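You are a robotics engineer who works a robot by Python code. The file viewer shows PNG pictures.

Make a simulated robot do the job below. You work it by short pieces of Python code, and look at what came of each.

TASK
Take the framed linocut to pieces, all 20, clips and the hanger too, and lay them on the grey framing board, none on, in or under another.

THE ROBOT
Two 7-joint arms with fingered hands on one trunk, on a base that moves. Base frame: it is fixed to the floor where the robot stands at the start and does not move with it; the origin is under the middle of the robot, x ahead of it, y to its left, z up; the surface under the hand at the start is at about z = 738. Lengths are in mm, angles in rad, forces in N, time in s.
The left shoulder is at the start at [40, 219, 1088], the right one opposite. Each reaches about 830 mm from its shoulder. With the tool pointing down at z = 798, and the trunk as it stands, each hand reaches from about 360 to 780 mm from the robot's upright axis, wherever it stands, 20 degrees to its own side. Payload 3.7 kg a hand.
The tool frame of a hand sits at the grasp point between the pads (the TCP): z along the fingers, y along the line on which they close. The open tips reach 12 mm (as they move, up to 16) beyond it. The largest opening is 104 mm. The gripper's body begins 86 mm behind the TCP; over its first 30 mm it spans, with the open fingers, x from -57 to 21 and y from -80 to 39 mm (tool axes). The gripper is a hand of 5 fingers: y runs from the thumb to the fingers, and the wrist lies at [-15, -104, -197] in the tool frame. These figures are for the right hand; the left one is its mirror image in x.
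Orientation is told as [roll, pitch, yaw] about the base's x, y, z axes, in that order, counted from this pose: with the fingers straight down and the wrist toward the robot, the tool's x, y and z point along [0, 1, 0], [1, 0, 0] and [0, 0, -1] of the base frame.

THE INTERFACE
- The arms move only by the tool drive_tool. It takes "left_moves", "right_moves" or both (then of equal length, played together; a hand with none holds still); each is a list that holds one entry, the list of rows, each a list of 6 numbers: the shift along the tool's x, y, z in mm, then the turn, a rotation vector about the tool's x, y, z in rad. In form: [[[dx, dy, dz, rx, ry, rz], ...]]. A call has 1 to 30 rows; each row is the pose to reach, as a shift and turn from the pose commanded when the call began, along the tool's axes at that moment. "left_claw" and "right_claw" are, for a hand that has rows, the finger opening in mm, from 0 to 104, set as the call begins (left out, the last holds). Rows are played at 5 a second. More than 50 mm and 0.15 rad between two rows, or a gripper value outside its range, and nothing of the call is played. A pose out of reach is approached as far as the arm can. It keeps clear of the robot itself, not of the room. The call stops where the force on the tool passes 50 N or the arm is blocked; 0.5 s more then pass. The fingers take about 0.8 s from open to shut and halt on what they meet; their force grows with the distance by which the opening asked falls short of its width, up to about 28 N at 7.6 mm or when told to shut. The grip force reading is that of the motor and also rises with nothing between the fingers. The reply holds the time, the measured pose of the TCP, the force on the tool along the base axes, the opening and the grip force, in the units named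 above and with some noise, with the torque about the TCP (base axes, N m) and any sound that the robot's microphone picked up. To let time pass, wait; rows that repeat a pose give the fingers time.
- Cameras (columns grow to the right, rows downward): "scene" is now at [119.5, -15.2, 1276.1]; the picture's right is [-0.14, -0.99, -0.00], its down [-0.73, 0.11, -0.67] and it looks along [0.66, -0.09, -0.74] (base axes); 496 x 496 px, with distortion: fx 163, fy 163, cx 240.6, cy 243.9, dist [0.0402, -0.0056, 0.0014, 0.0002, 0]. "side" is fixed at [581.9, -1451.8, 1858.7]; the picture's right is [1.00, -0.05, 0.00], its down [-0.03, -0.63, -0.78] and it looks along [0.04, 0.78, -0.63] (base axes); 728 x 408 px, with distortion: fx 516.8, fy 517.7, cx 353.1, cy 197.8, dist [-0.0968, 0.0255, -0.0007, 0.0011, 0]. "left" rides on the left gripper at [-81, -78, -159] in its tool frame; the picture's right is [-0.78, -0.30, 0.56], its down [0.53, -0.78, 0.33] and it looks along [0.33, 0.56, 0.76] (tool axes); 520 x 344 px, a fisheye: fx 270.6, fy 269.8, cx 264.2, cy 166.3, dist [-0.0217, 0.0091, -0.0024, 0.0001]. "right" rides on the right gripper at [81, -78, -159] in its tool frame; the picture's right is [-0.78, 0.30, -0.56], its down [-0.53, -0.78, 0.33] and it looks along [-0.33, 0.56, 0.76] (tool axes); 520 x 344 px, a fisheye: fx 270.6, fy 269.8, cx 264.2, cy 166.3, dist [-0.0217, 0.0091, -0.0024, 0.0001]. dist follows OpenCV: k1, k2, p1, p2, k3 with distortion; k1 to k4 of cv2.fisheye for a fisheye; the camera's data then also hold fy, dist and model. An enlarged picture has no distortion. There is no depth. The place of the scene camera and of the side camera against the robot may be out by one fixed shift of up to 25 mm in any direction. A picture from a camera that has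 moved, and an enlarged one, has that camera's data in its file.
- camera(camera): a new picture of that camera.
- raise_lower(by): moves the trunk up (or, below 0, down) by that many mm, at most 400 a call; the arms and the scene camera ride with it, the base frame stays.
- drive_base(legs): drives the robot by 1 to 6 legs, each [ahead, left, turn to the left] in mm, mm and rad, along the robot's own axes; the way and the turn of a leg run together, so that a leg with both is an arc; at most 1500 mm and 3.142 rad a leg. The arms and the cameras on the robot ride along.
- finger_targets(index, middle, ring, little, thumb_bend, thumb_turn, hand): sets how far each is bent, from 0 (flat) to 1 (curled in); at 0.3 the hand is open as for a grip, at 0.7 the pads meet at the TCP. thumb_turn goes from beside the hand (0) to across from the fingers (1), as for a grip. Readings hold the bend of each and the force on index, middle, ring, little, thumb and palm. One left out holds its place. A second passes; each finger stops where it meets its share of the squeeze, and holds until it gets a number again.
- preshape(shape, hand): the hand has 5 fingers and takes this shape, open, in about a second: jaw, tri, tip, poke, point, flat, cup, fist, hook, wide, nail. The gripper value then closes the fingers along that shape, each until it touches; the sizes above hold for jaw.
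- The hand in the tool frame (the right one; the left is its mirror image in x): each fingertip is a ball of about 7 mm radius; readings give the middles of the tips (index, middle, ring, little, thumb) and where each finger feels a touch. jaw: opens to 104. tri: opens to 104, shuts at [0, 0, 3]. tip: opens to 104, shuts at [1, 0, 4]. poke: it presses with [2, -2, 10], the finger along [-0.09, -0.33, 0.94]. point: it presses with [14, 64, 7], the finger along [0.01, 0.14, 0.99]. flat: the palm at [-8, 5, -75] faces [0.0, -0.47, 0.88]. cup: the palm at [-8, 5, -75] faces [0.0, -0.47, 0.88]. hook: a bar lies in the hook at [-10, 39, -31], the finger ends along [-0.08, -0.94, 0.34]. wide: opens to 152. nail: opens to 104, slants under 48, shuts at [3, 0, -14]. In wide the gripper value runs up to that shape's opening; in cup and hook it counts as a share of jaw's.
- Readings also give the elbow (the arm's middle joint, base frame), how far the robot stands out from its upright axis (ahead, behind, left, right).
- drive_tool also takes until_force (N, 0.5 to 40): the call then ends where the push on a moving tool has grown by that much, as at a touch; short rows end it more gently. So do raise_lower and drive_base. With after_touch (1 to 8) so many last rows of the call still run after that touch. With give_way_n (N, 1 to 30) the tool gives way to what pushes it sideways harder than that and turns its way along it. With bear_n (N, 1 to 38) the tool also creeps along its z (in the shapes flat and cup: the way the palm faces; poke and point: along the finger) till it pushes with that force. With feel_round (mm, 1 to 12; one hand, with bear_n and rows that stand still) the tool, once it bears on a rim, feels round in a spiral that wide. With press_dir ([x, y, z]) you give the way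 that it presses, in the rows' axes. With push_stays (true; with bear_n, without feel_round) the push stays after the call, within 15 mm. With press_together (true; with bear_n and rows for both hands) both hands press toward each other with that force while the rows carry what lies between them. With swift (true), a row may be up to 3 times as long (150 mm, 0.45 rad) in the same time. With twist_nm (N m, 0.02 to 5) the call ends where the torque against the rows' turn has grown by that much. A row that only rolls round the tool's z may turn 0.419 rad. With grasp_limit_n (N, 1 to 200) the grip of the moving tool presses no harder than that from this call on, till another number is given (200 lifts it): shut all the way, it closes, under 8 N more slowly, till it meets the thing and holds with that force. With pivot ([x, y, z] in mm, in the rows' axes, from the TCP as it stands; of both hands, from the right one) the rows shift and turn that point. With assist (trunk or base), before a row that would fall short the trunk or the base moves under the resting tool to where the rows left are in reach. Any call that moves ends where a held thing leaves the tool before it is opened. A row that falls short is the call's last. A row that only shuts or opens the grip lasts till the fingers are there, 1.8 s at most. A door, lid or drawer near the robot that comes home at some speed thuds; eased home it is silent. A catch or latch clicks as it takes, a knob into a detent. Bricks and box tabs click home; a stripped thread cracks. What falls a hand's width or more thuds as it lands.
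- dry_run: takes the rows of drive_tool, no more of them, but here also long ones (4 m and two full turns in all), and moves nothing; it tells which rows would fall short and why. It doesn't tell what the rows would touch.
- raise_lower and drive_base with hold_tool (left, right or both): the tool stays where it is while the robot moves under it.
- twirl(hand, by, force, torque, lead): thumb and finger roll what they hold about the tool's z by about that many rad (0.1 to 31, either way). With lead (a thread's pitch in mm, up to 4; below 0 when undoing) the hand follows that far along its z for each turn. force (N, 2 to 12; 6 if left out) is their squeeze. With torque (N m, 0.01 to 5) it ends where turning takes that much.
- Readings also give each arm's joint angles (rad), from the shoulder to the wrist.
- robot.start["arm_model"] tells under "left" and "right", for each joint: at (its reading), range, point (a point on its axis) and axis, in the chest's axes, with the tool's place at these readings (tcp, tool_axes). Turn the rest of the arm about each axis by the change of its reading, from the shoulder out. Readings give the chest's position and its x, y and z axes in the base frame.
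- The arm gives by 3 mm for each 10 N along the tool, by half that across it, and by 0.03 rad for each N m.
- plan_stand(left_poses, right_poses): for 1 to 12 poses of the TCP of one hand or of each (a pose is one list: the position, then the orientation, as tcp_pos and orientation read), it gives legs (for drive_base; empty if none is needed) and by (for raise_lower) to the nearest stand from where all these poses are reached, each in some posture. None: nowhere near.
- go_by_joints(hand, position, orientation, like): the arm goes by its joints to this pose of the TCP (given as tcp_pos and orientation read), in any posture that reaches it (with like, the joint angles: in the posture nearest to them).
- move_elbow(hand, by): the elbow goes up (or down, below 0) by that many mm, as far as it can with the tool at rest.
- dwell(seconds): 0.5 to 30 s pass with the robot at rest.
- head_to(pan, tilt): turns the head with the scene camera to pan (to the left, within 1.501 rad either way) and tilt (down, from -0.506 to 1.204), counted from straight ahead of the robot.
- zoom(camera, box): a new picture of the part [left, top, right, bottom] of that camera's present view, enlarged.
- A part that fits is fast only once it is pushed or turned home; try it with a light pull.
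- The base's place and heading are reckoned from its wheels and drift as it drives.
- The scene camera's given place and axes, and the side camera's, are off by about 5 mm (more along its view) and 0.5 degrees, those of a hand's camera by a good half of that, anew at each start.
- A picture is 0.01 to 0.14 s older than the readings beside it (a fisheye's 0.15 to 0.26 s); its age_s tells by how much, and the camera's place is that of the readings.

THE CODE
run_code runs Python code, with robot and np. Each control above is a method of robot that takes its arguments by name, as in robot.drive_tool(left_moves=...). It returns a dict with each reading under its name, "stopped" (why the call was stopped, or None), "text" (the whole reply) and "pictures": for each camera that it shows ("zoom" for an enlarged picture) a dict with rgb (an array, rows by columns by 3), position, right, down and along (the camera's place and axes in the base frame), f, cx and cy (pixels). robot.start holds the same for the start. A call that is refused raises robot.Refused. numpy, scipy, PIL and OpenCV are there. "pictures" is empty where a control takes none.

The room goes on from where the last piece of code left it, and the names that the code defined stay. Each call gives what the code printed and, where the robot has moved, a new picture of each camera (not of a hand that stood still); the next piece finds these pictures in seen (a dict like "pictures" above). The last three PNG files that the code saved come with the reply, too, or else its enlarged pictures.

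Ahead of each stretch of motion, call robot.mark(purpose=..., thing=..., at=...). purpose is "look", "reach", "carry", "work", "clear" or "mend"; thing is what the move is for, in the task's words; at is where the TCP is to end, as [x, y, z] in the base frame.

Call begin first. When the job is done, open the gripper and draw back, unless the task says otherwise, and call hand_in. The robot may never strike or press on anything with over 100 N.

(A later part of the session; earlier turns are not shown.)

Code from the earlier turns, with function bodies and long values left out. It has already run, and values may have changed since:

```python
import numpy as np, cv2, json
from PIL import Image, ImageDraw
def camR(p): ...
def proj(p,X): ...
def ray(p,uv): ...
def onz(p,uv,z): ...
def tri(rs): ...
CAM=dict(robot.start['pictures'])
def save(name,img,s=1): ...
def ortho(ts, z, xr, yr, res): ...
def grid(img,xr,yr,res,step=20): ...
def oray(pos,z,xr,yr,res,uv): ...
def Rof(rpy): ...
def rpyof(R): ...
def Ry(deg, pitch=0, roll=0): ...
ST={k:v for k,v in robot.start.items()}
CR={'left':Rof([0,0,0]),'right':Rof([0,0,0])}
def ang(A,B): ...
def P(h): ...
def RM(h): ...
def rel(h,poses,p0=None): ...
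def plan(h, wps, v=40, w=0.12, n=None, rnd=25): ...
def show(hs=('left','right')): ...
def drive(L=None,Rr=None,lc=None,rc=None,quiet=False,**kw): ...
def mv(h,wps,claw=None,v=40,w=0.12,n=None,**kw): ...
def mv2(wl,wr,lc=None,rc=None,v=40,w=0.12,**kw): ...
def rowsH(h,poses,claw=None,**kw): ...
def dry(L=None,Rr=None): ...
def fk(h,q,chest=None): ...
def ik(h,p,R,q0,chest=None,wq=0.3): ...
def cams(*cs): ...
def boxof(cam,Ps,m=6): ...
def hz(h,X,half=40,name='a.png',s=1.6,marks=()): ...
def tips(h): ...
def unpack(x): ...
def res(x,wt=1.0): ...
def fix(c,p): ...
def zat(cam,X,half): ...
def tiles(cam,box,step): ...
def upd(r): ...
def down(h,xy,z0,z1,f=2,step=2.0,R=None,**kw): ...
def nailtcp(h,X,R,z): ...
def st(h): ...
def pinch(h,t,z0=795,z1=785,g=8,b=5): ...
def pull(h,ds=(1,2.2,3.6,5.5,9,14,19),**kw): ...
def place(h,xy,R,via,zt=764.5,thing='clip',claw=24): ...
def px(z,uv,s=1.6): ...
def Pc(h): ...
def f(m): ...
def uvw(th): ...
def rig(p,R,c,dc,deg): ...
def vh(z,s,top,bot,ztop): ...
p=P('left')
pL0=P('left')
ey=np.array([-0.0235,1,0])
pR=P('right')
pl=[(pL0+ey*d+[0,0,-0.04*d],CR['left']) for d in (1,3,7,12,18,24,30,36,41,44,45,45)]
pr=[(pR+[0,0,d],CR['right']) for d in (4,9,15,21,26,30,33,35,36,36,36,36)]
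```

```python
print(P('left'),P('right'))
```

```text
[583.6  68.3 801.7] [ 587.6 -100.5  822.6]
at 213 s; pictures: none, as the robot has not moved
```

```python
cams()
print({k:v for k,v in ST.items() if k not in ('text',)})
z=hz('scene',[600,0,790],220,'a.png',s=1.8)
Image.fromarray(CAM['left']['rgb']).resize((1040,688),Image.LANCZOS).save('b.png')
Image.fromarray(CAM['right']['rgb']).resize((1040,688),Image.LANCZOS).save('c.png')
```

```text
age_s': 0.031, 'rgb': array([[[138, 139, 146],
        [139, 141, 147],
        [138, 140, 146],
        ...,
        [152, 151, 149],
        [152, 151, 151],
        [129, 129, 131]],

       [[137, 138, 145],
        [139, 140, 147],
        [138, 140, 146],
        ...,
        [143, 141, 142],
        [138, 137, 140],
        [122, 122, 127]],

       [[139, 140, 146],
        [139, 139, 146],
        [140, 141, 148],
        ...,
        [146, 144, 146],
        [122, 121, 126],
        [140, 141, 148]],

       ...,

       [[  7,   9,   8],
        [  8,   9,   9],
        [  9,  10,  11],
        ...,
        [ 61,  61,  63],
        [ 60,  60,  62],
        [ 61,  61,  64]],

       [[ 12,  13,  13],
        [ 11,  11,  12],
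        [ 10,  11,  12],
        ...,
        [ 60,  60,  62],
        [ 60,  60,  63],
        [ 61,  62,  66]],

       [[  9,   9,  12],
        [  8,   8,  10],
        [  9,  10,  11],
        ...,
        [ 60,  60,  62],
        [ 61,  61,  64],
        [ 60,  60,  64]]], shape=(496, 496, 3), dtype=uint8)}, 'right': {'position': array([ 327.5, -201.3, 1226.2]), 'right': array([ 0.3 , -0.78,  0.56]), 'down': array([-0.78, -0.53, -0.33]), 'along': array([ 0.55, -0.33, -0.76]), 'f': 270.6, 'cx': 264.2, 'cy': 166.3, 'fy': 269.8, 'dist': array([-0.02,  0.01, -0.  ,  0.  ]), 'model': 'fisheye', 'age_s': 0.242, 'rgb': array([[[0, 0, 0],
        [0, 0, 0],
        [0, 0, 0],
        ...,
        [2, 0, 0],
        [2, 0, 0],
        [2, 0, 0]],

       [[1, 1, 1],
        [0, 0, 0],
        [0, 0, 0],
        ...,
        [0, 0, 0],
        [1, 0, 0],
        [0, 0, 0]],

       [[0, 0, 0],
        [0, 0, 0],
        [0, 0, 0],
        ...,
        [0, 0, 0],
        [0, 0, 0],
        [0, 0, 1]],

       ...,

       [[0, 0, 0],
        [1, 1, 0],
        [1, 1, 1],
        ...,
        [0, 0, 0],
        [1, 1, 1],
        [1, 1, 2]],

       [[0, 0, 0],
        [0, 0, 0],
        [0, 0, 0],
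        ...,
        [0, 1, 0],
        [0, 0, 0],
        [0, 0, 0]],

       [[1, 0, 1],
        [1, 0, 1],
        [0, 0, 0],
        ...,
        [0, 1, 0],
        [0, 1, 0],
        [0, 1, 0]]], shape=(344, 520, 3), dtype=uint8)}, 'left': {'position': array([ 413.6,   -0.2, 1159.5]), 'right': array([-0.3 , -0.78, -0.56]), 'down': array([-0.78,  0.54, -0.33]), 'along': array([ 0.56,  0.33, -0.76]), 'f': 270.6, 'cx': 264.2, 'cy': 166.3, 'fy': 269.8, 'dist': array([-0.02,  0.01, -0.  ,  0.  ]), 'model': 'fisheye', 'age_s': 0.25, 'rgb': array([[[1, 0, 0],
        [2, 1, 1],
        [0, 0, 0],
        ...,
        [1, 0, 1],
        [1, 1, 1],
        [0, 0, 0]],

       [[0, 0, 0],
        [0, 0, 0],
        [0, 0, 0],
        ...,
        [1, 1, 1],
        [0, 0, 0],
        [1, 1, 1]],

       [[0, 1, 0],
        [0, 0, 0],
        [0, 0, 0],
        ...,
        [0, 0, 0],
        [1, 1, 0],
        [0, 0, 0]],

       ...,

       [[1, 0, 0],
        [0, 0, 0],
        [1, 0, 0],
        ...,
        [0, 0, 0],
        [2, 2, 1],
        [0, 0, 0]],

       [[1, 1, 0],
        [1, 0, 0],
        [2, 1, 2],
        ...,
        [0, 0, 0],
        [0, 0, 0],
        [1, 1, 1]],

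       [[1, 1, 0],
        [1, 0, 0],
        [0, 0, 0],
        ...,
        [0, 1, 0],
        [0, 0, 0],
        [0, 1, 0]]], shape=(344, 520, 3), dtype=uint8)}, 'side': {'position': array([  581.9, -1451.8,  1858.7]), 'right': array([ 1.  , -0.05,  0.  ]), 'down': array([-0.03, -0.63, -0.78]), 'along': array([ 0.04,  0.78, -0.63]), 'f': 516.8, 'cx': 353.1, 'cy': 197.8, 'fy': 517.7, 'dist': array([-0.1 ,  0.03, -0.  ,  0.  ,  0.  ]), 'model': 'radial', 'age_s': 0.032, 'rgb': array([[[161, 162, 171],
        [161, 163, 171],
        [160, 161, 170],
        ...,
        [136, 127, 120],
        [134, 127, 119],
        [133, 126, 119]],

       [[163, 163, 172],
        [161, 163, 171],
        [159, 160, 169],
        ...,
        [134, 126, 118],
        [133, 125, 118],
        [133, 126, 119]],

       [[162, 162, 171],
        [160, 161, 170],
        [160, 161, 170],
        ...,
        [132, 124, 117],
        [132, 124, 117],
        [134, 126, 119]],

       ...,

       [[ 72,  72,  77],
        [ 80,  79,  85],
        [ 85,  85,  90],
        ...,
        [219, 180, 134],
        [221, 181, 135],
        [226, 186, 140]],

       [[ 69,  68,  73],
        [ 79,  78,  83],
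        [ 79,  79,  84],
        ...,
        [220, 180, 134],
        [222, 182, 136],
        [224, 184, 138]],

       [[ 75,  74,  78],
        [ 84,  83,  88],
        [ 77,  78,  82],
        ...,
        [220, 180, 134],
        [221, 181, 135],
        [223, 183, 136]]], shape=(408, 728, 3), dtype=uint8)}}, 'arm_model': {'left': {'at': [1.32366, 0.4002, -0.88314, 1.92265, 0.8313, -1.98269, 1.06675], 'range': [[-1.15192, 2.96706], [-0.40143, 2.56563], [-2.56563, 2.56563], [0.03491, 2.51327], [-2.86234, 2.86234], [-2.00713, 2.00713], [-3.00197, 3.00197]], 'point': [[38.1, 151.8, 0.5], [38.1, 220.3, 0.4], [123.2, 257.3, -20.9], [330.5, 329.6, -59.8], [360.7, 256.9, -5.3], [382.8, 97.2, 111.7], [416.0, 97.2, 67.8]], 'axis': [[0.0, -1.0, 0.001], [0.243, 0.001, 0.97], [-0.8934, -0.3894, 0.2242], [0.0521, -0.5854, -0.8091], [-0.1111, 0.8017, -0.5873], [-0.6981, -0.4835, -0.5281], [-0.6037, 0.0009, 0.7972]], 'slides': [False, False, False, False, False, False, False], 'tcp': [487.7, 82.0, -85.3], 'tool_axes': [[0.0, 1.0, -0.0011], [1.0, 0.0, 0.0023], [0.0023, -0.0011, -1.0]]}, 'right': {'at': [1.31999, 1.05261, -0.54384, 2.17119, -1.80572, 1.94901, -2.28481], 'range': [[-1.15192, 2.96706], [-0.40143, 2.56563], [-2.56563, 2.56563], [0.03491, 2.51327], [-2.86234, 2.86234], [-2.00713, 2.00713], [-3.00197, 3.00197]], 'point': [[38.1, -149.5, 0.8], [38.1, -218.0, 0.9], [83.8, -300.7, -10.6], [203.4, -488.4, -23.2], [243.2, -434.0, 44.9], [295.4, -294.0, 176.5], [328.6, -294.1, 132.6]], 'axis': [[0.0, -1.0, 0.001], [-0.2465, -0.001, -0.9691], [0.4801, -0.8688, -0.1212], [-0.5929, -0.4232, 0.6851], [0.2622, 0.703, 0.6611], [-0.6025, 0.6544, -0.4569], [0.6037, -0.0007, -0.7972]], 'slides': [False, False, False, False, False, False, False], 'tcp': [400.3, -279.2, -20.5], 'tool_axes':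 [[0.0, 1.0, -0.0009], [1.0, 0.0, 0.0024], [0.0024, -0.0009, -1.0]]}}, "left joints allow a turn about the tool's z of": [2.269, -4.014], "right joints allow a turn about the tool's z of": [2.269, -2.967], 'stopped in row 7 (left hand)': "the force on the tool changed by as much as was asked; the commanded pose now lies on the row's line, as far along as the tool got", 'stopped in row 7 (right hand)': "the force on the tool changed by as much as was asked; the commanded pose now lies on the row's line, as far along as the tool got", 'heard': 'pop', 'stopped in row 6 (right hand)': "the force on the tool changed by as much as was asked; the commanded pose now lies on the row's line, as far along as the tool got", 'stopped in row 5 (left hand)': "the force on the tool changed by as much as was asked; the commanded pose now lies on the row's line, as far along as the tool got", 'stopped in row 6 (left hand)': "the force on the tool changed by as much as was asked; the commanded pose now lies on the row's line, as far along as the tool got", 'stopped in row 8 (left hand)': "the force on the tool changed by as much as was asked; the commanded pose now lies on the row's line, as far along as the tool got", 'stopped in row 18 (right hand)': 'the held thing left the tool; the commanded pose is now the measured one', 'stopped in row 2 (right hand)': 'the held thing left the tool; the commanded pose is now the measured one', 'right hand out of reach, approached as far as the arm can': 'row 1 (row 1: joint 4 at its end (1 is at the shoulder); short by 4.0 mm and 0.0 rad)', 'stopped in row 9 (right hand)': "the force on the tool changed by as much as was asked; the commanded pose now lies on the row's line, as far along as the tool got", 'left_touch': [[0.3, 14.0, -9.6], None, None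, None, [1.4, -18.7, -6.6]]}
at 213 s; pictures: a.png, b.png, c.png
```

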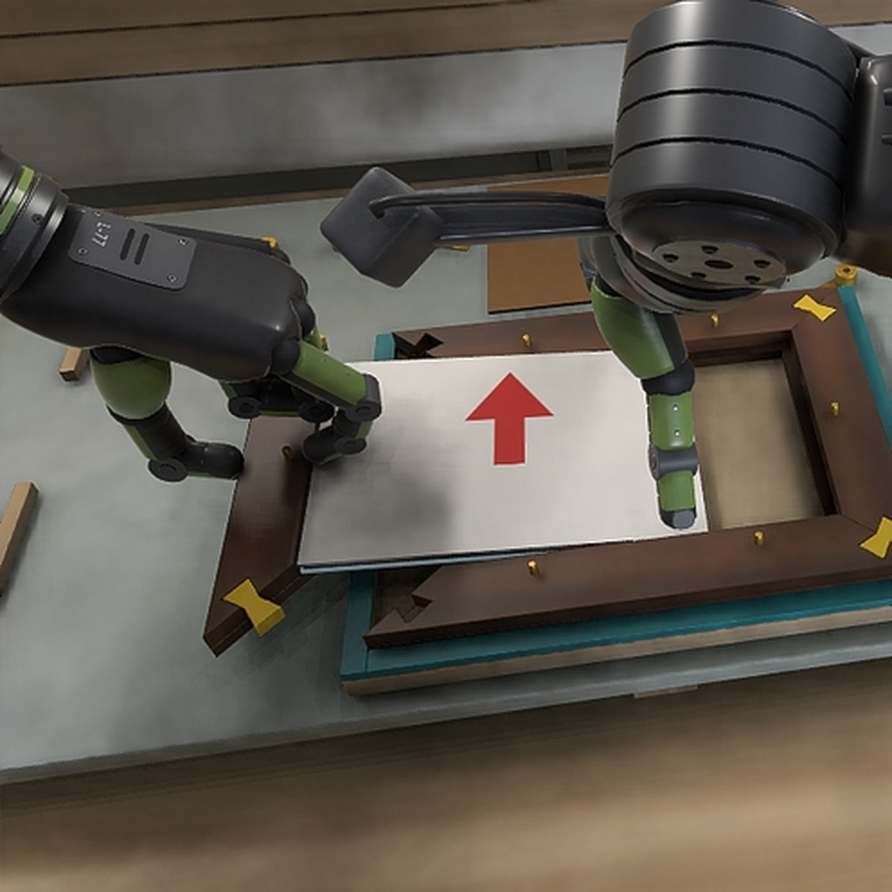

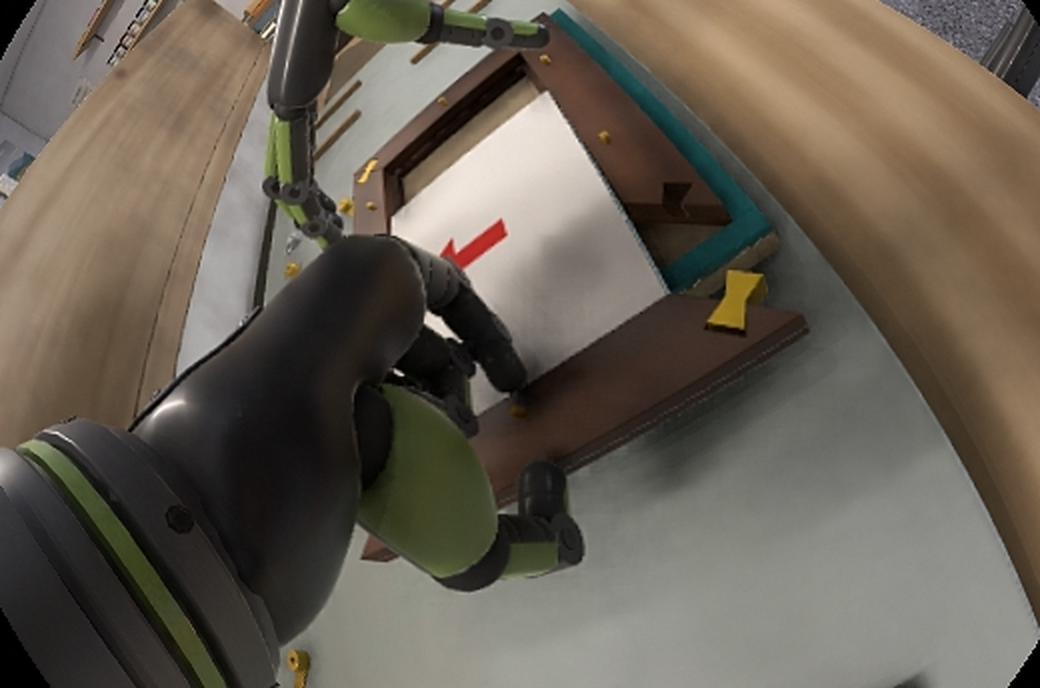

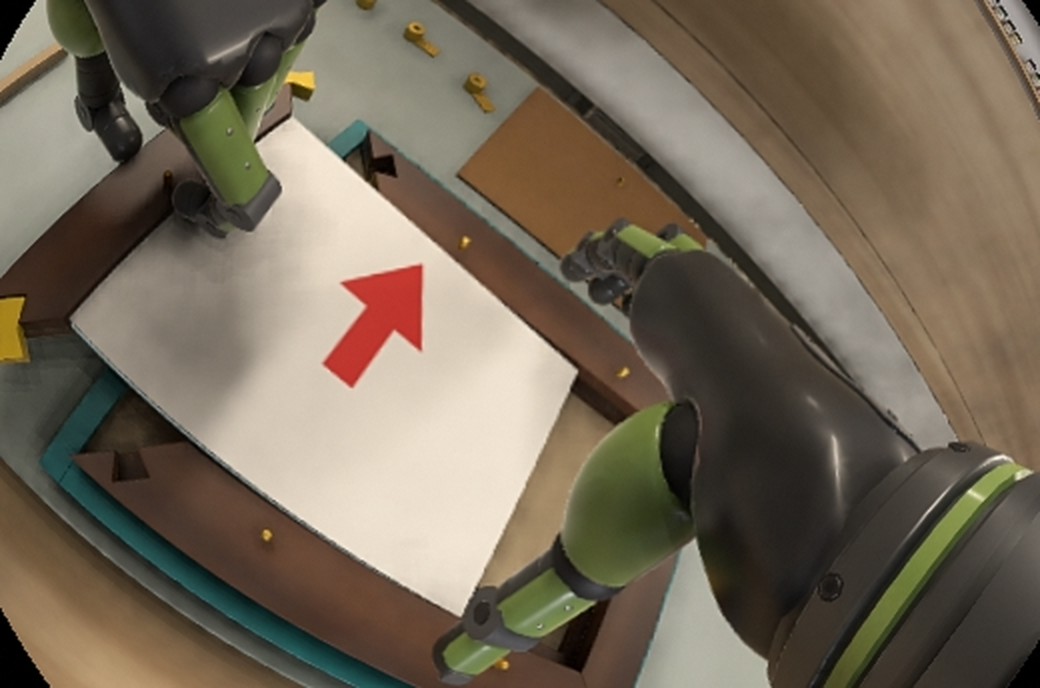

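```python
robot.mark(purpose='carry',thing='left frame rail with the sheets on its lip',at=[581,180,792.5])
ey=np.array([-0.0235,1,0]); p=P('left')
r=mv('left',[(p+ey*40+[0,0,-5],None),(p+ey*112+[0,0,-9],None)],v=9)
st('left')
cams()
z=hz('scene',[590,70,790],200,'a.png',s=1.8)
Image.fromarray(CAM['left']['rgb']).resize((1040,688),Image.LANCZOS).save('b.png')
Image.fromarray(CAM['right']['rgb']).resize((1040,688),Image.LANCZOS).save('c.png')
```

```text
t 216.2 stopped None ["left joints allow a turn about the tool's z of: [1.92, -3.84]"]
  left p [581.9 178.7 793.6] rpy° [  0.   -4.5 -88.6] F [-0.3, 0.5, -1.0] open 25.2 grip 15.0 ff [15.2, 0.0, 0.1, 0.1, 15.1, 0.0]
  tips [-1.9, 18.4, -13.0] [-0.2, -23.2, -13.8] z [807.99 805.55] touch [[1.2, 15.3, -7.9], None, None, None, [2.1, -17.8, -6.6]] mean None
at 216 s; pictures: scene, left, side, a.png, b.png, c.png
```

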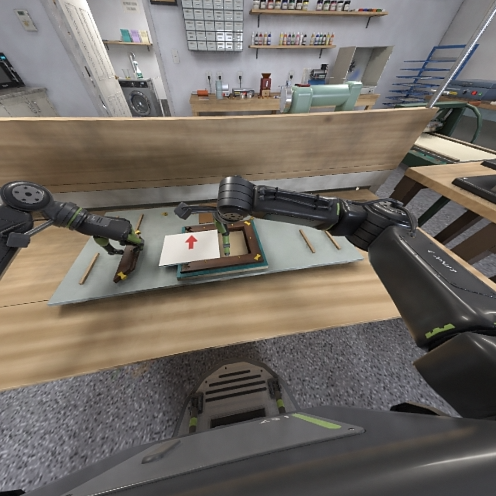

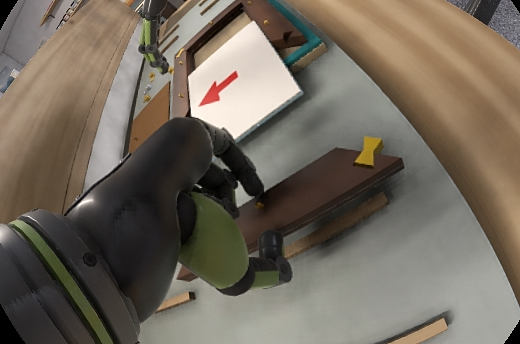

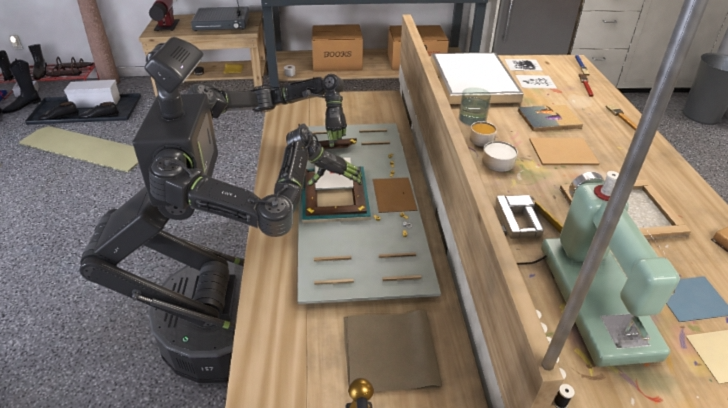

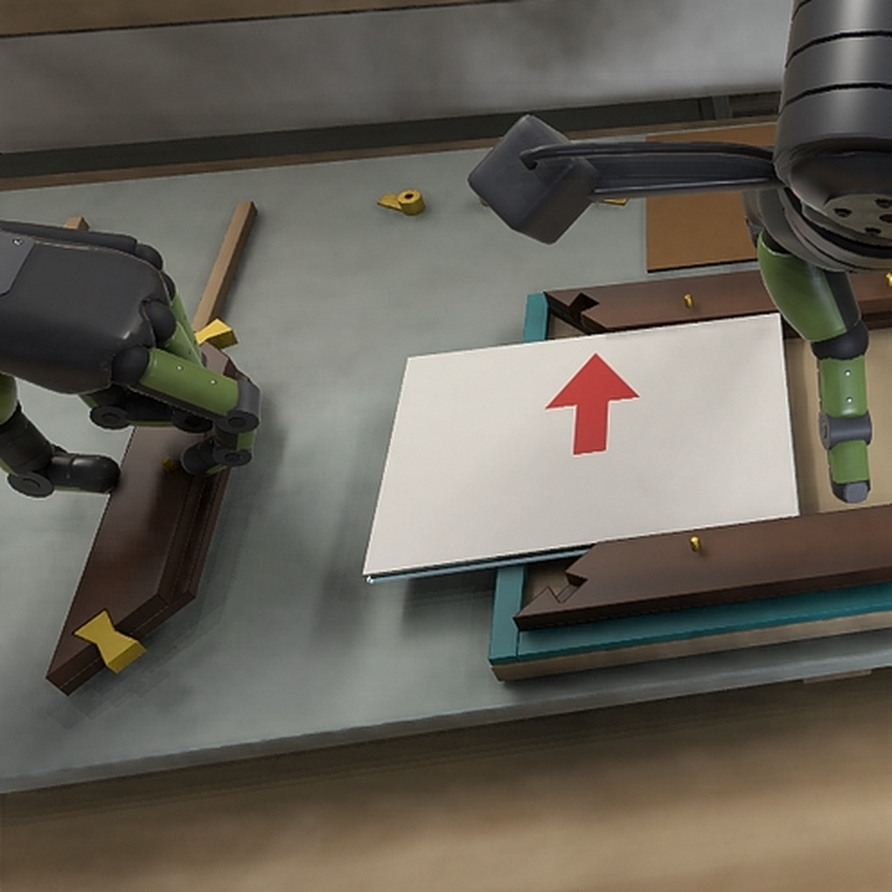

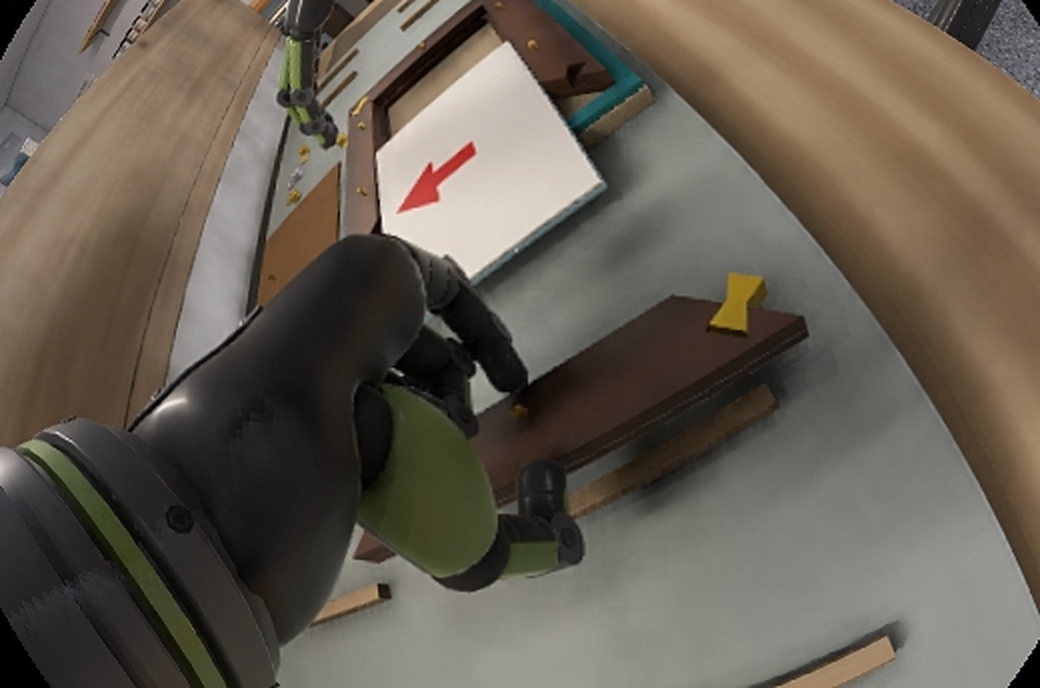

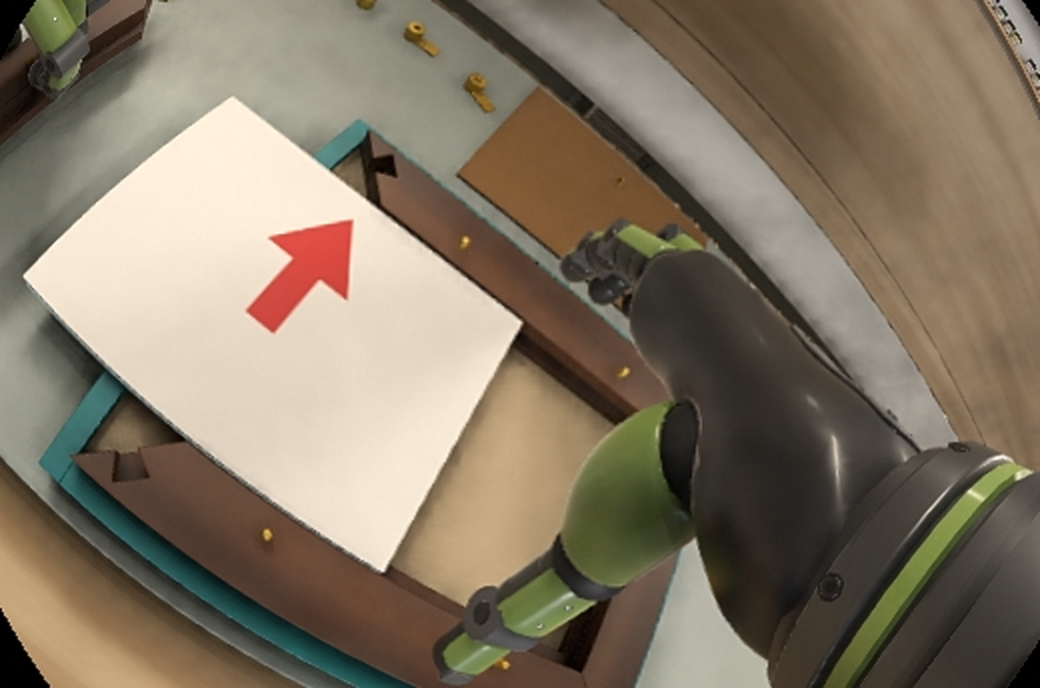

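```python
zl=hz('left',[525,85,791],22,'a.png',s=1.8)
zs=hz('scene',[520,70,791],35,'b.png',s=1.8)
zl2=hz('left',[590,90,791],45,'c.png',s=1.8)
```

```text
at 216 s; pictures: a.png, b.png, c.png
```

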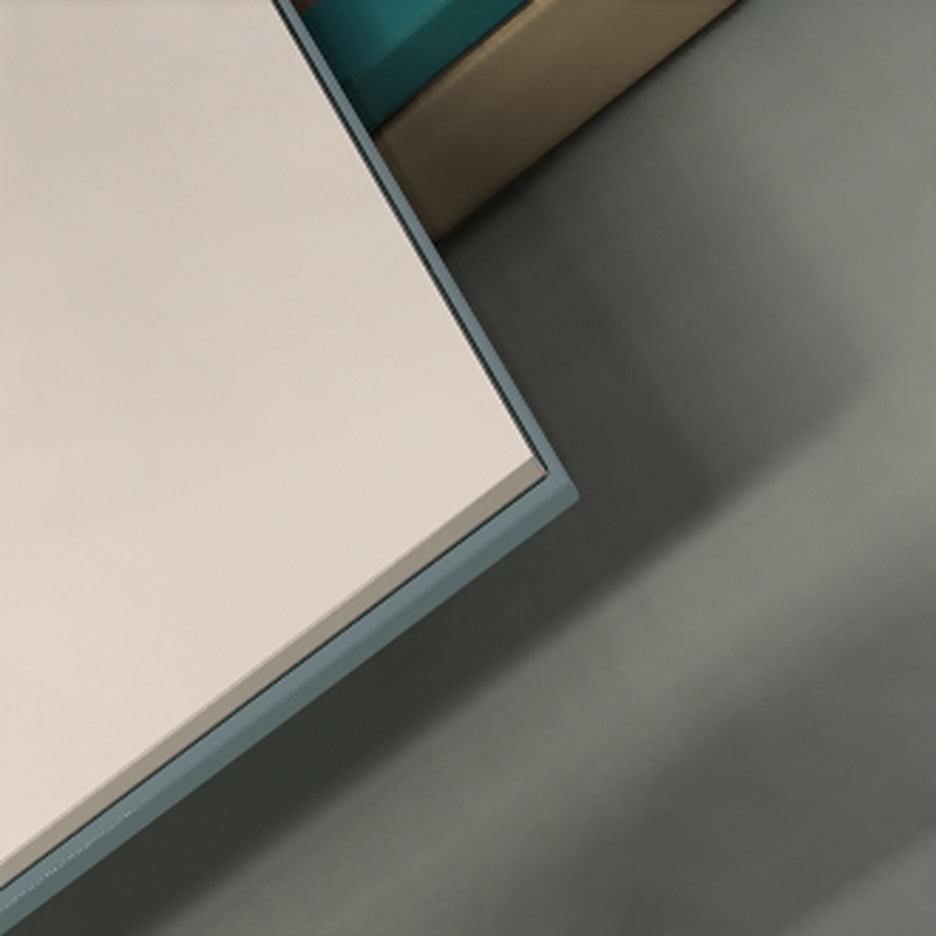

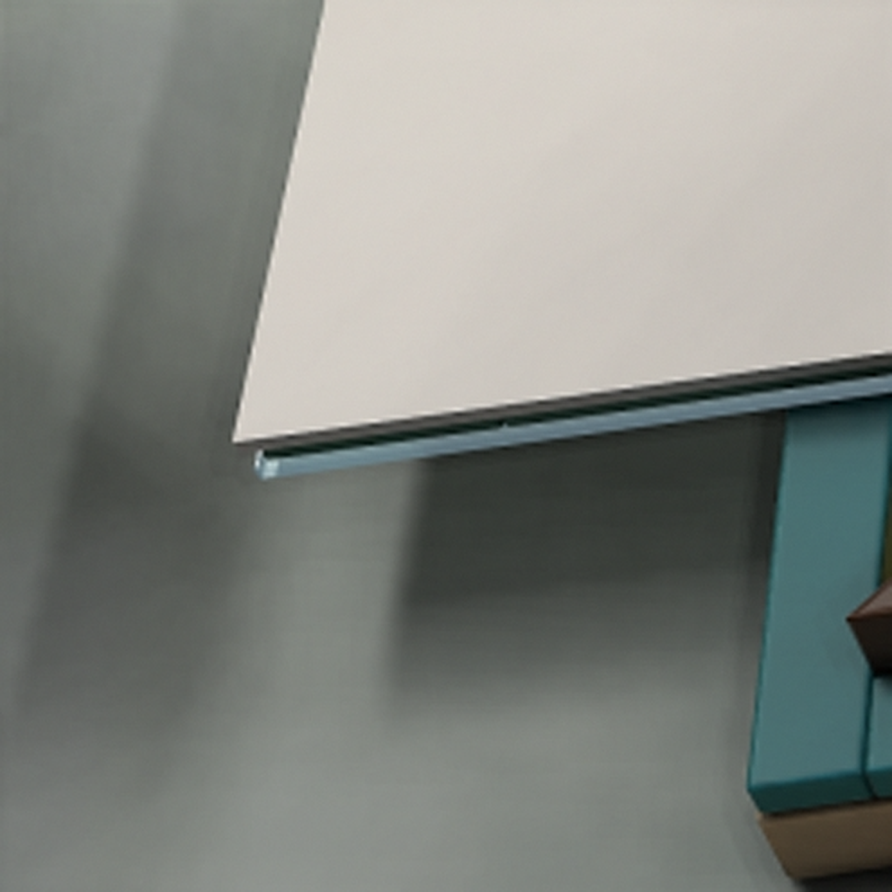

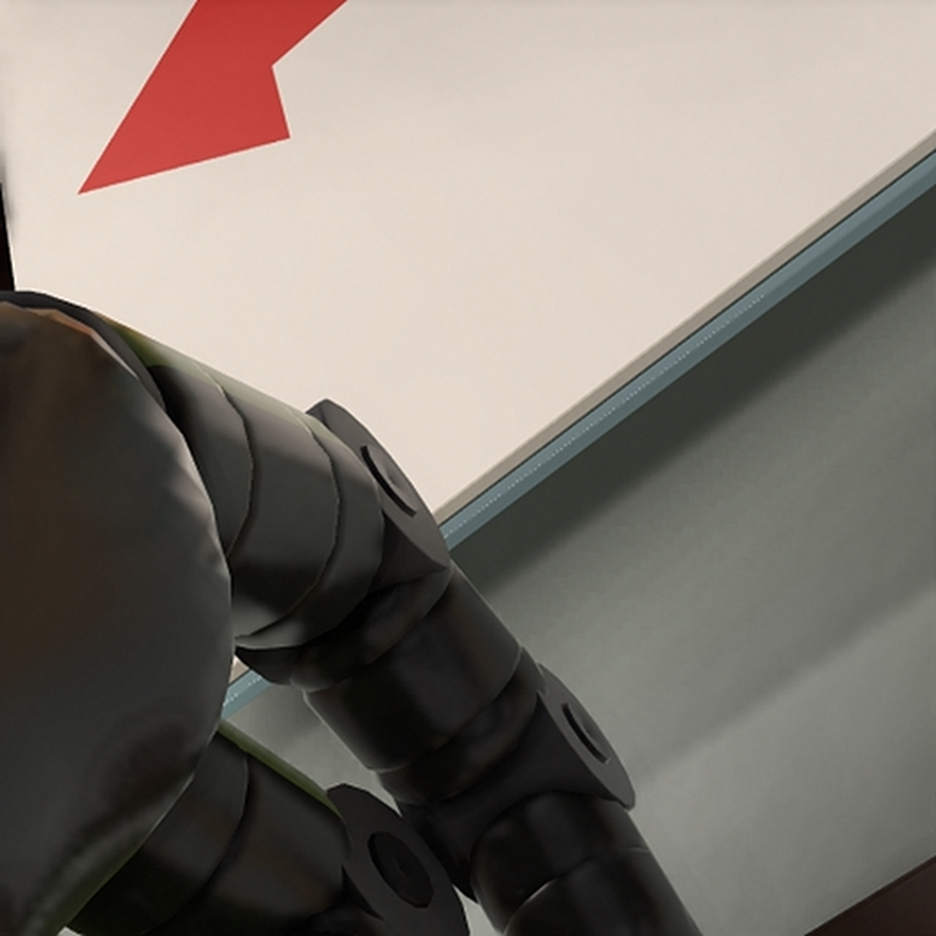

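```python
zr1=hz('right',[520,85,794],25,'a.png',s=1.6)
zr2=hz('right',[645,90,794],25,'b.png',s=1.6)
zr3=hz('right',[523,-88,794],25,'c.png',s=1.6)
```

```text
at 216 s; pictures: a.png, b.png, c.png
```

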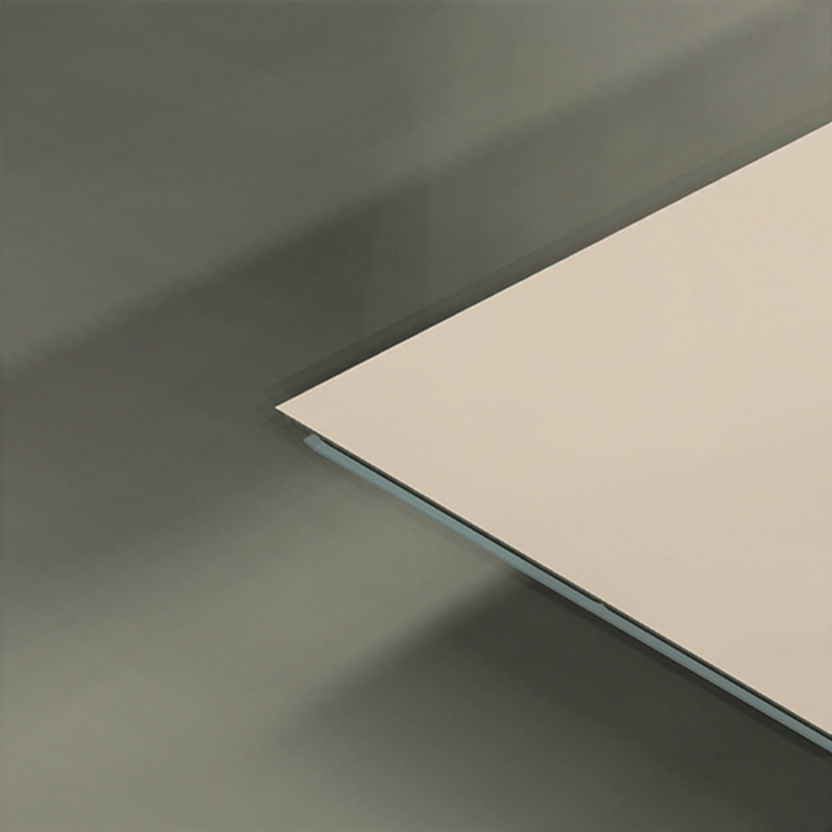

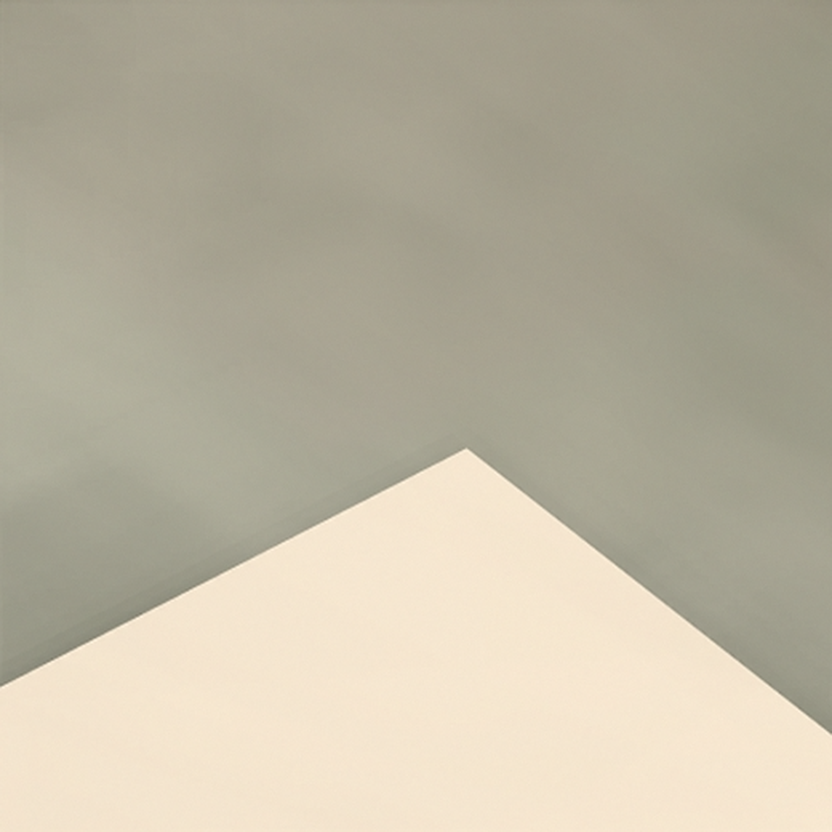

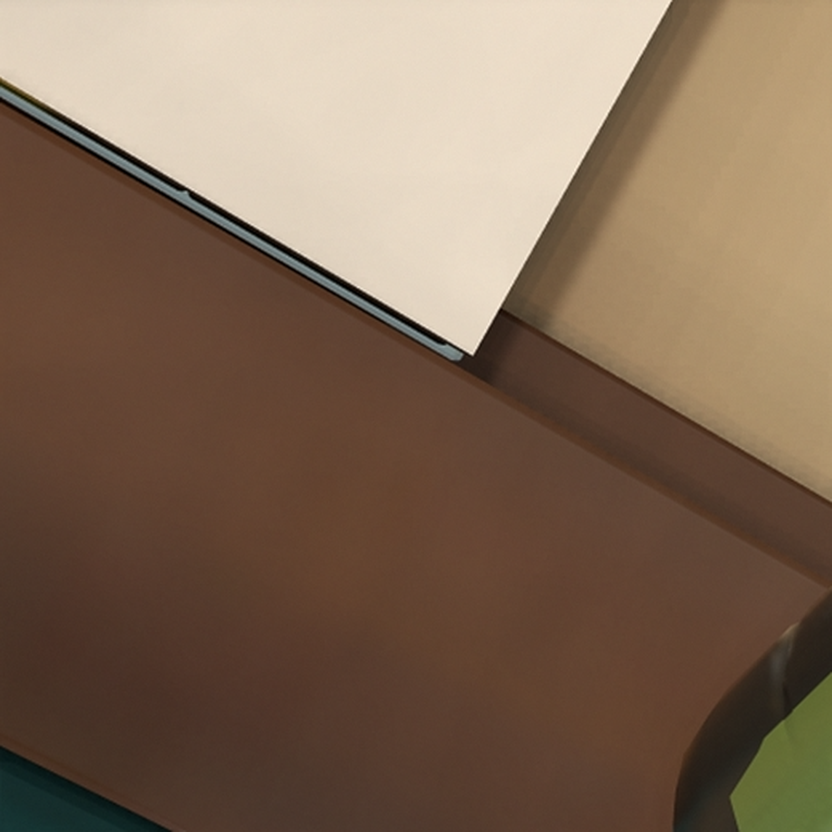

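```python
A,res=tri([ray(zl,px(zl,(533,455),1.8)),ray(zs,px(zs,(232,442),1.8)),ray(zr1,px(zr1,(274,408)))]); print(A,res)
for zz in (793,794,795):
    print(zz,onz(zl,px(zl,(533,455),1.8),zz).round(1),onz(zs,px(zs,(232,442),1.8),zz).round(1),onz(zr1,px(zr1,(274,408)),zz).round(1),onz(zr2,px(zr2,(466,448)),zz).round(1),onz(zr3,px(zr3,(475,356)),zz).round(1))
# pane corner bottom
B,res=tri([ray(zl,px(zl,(579,497),1.8)),ray(zs,px(zs,(260,478),1.8))]); print(B,res)
print(ST['left_joints'] if 'left_joints' in ST else [k for k in ST if 'joint' in k])
print([k for k in ST])
```

```text
[520.21  89.1  792.73] [0.646688569658945, 0.4477890633878237, 0.3640118298577362]
793 [519.5  89.7 793. ] [520.6  89.2 793. ] [520.5  88.7 793. ] [646.6  91.3 793. ] [524.6 -89.3 793. ]
794 [519.4  90.9 794. ] [519.8  88.7 794. ] [520.4  88.  794. ] [645.9  90.6 794. ] [524.5 -89.  794. ]
795 [519.3  92.1 795. ] [519.   88.2 795. ] [520.3  87.4 795. ] [645.1  90.  795. ] [524.4 -88.7 795. ]
[519.51  88.54 787.11] [0.547073070168098, 0.5470730701680163]
['left_joint angles', 'right_joint angles', "left joints allow a turn about the tool's z of", "right joints allow a turn about the tool's z of"]
['stopped', 'text', 'clock', 'left_tcp_pos', 'left_orientation', 'left_ft_force', 'left_ft_torque', 'left_opening', 'left_gripper_force', 'left_shape', 'left_bend', 'left_finger forces', 'left_fingertips', 'left_joint angles', 'left_elbow', 'right_tcp_pos', 'right_orientation', 'right_ft_force', 'right_ft_torque', 'right_opening', 'right_gripper_force', 'right_shape', 'right_bend', 'right_finger forces', 'right_fingertips', 'right_joint angles', 'right_elbow', 'trunk travel left (down, up)', 'robot x, y, heading', 'stands out', 'chest position', 'chest axes', 'head pan, tilt', 'pictures', 'arm_model', "left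 joints allow a turn about the tool's z of", "right joints allow a turn about the tool's z of", 'stopped in row 7 (left hand)', 'stopped in row 7 (right hand)', 'heard', 'stopped in row 6 (right hand)', 'stopped in row 5 (left hand)', 'stopped in row 6 (left hand)', 'stopped in row 8 (left hand)', 'stopped in row 18 (right hand)', 'stopped in row 2 (right hand)', 'right hand out of reach, approached as far as the arm can', 'stopped in row 9 (right hand)', 'left_touch']
at 216 s; pictures: none, as the robot has not moved
```

```python
robot.mark(purpose='carry',thing='left frame rail',at=[583,131,777])
r=mv('left',[([583,135,786],None),([583,131,783],None)],v=16,quiet=True); show('left')
r=down('left',[583,131],780,772,f=2.5,step=1.5); st('left')
cams()
z=hz('scene',[583,131,780],110,'a.png',s=1.8)
Image.fromarray(CAM['left']['rgb']).resize((1040,688),Image.LANCZOS).save('b.png')
```

```text
left p [582.8 130.3 781.3] rpy° [  0.   -4.5 -88.6] F [0.0, 0.1, -1.2] open 24.9 grip 15.1 ff [15.1, 0.0, 0.0, 0.0, 15.0, 0.0]
t 219.4 stopped stopped in row 7 (left hand): the force on the tool changed by as much as was asked; the commanded pose now lies on the row's line, as far along as the tool got ["left joints allow a turn about the tool's z of: [2.094, -3.665]", "stopped in row 7 (left hand): the force on the tool changed by as much as was asked; the commanded pose now lies on the row's line, as far along as the tool got"]
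  left p [583.9 132.6 777.7] rpy° [  0.   -4.5 -88.6] F [0.2, 0.2, -0.5] open 25.2 grip 15.0 ff [16.8, 0.1, 0.0, 0.0, 15.8, 0.0]
  tips [-1.9, 18.4, -13.0] [-0.2, -23.2, -13.8] z [792.09 789.65] touch [[2.2, 14.9, -7.3], None, None, None, [1.7, -17.4, -7.1]] mean None
at 219 s; pictures: scene, left, side, a.png, b.png
```

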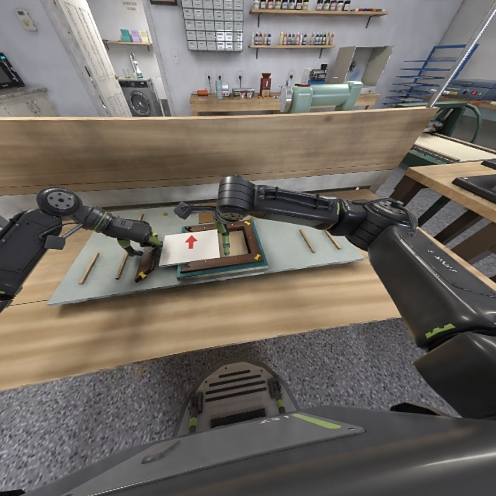

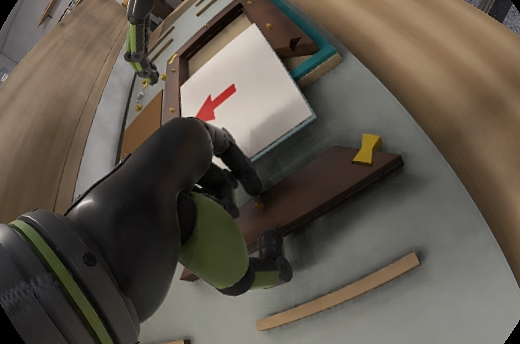

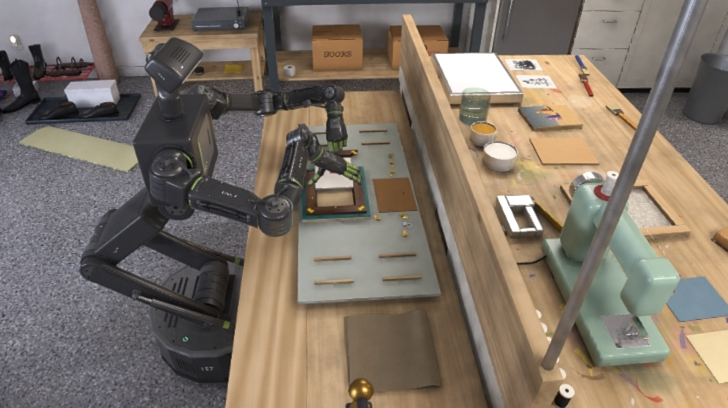

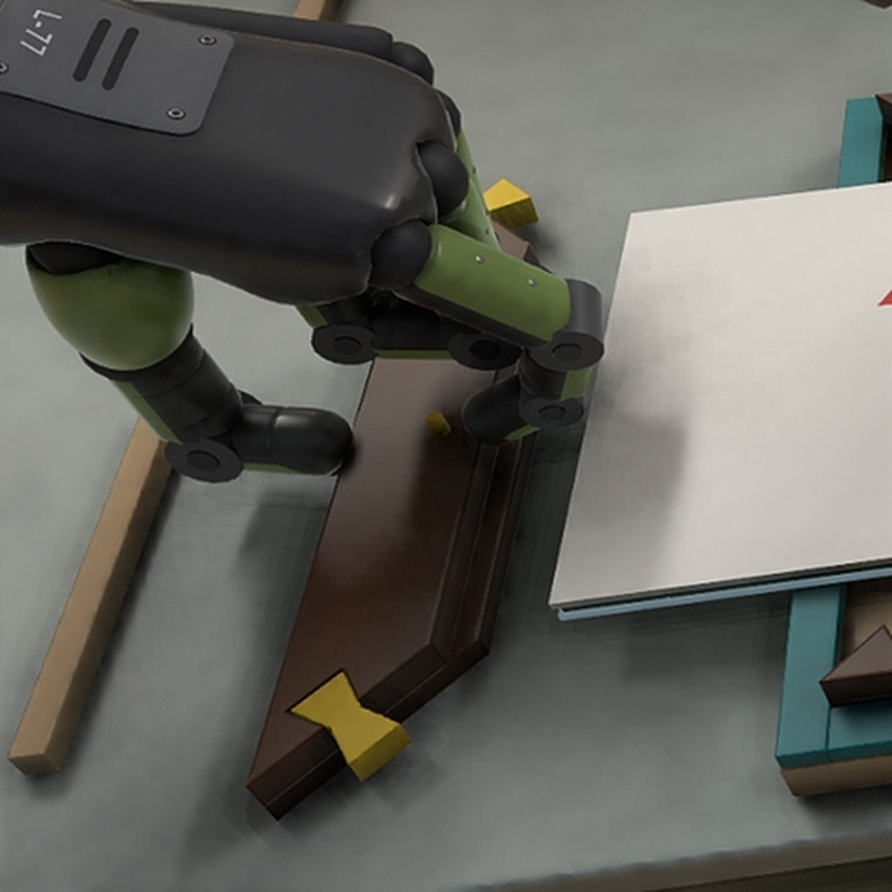

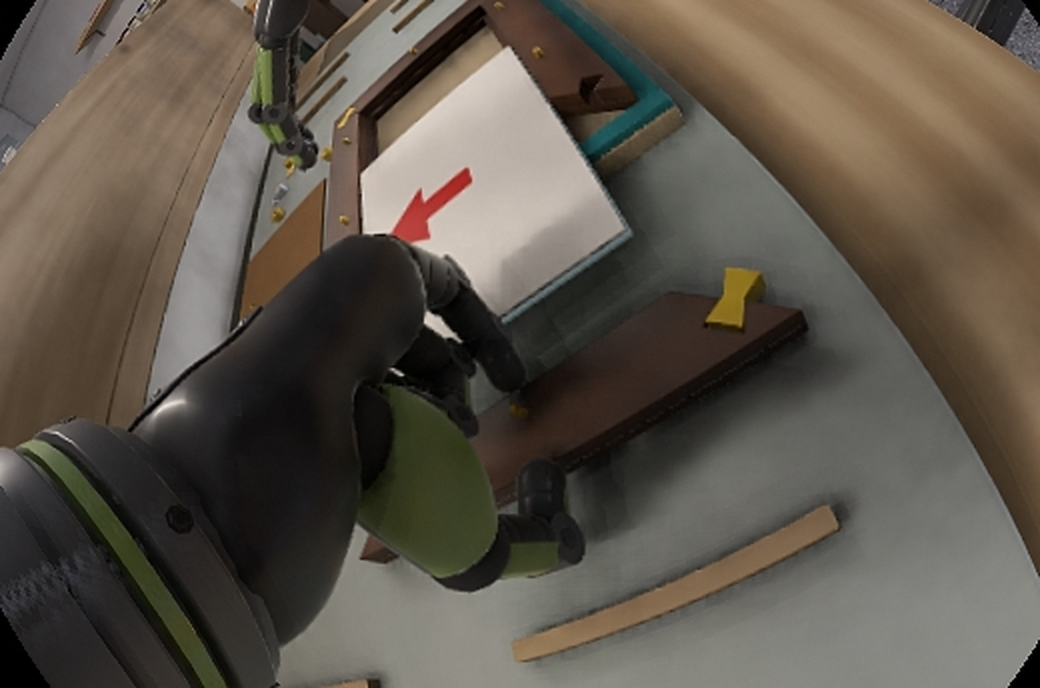

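```python
k1l=hz('left',[503,128,786],22,'a.png',s=1.6)
k1s=hz('scene',[503,128,786],30,'b.png',s=1.6)
k2r=hz('right',[664,130,786],30,'c.png',s=1.6)
```

```text
at 219 s; pictures: a.png, b.png, c.png
```

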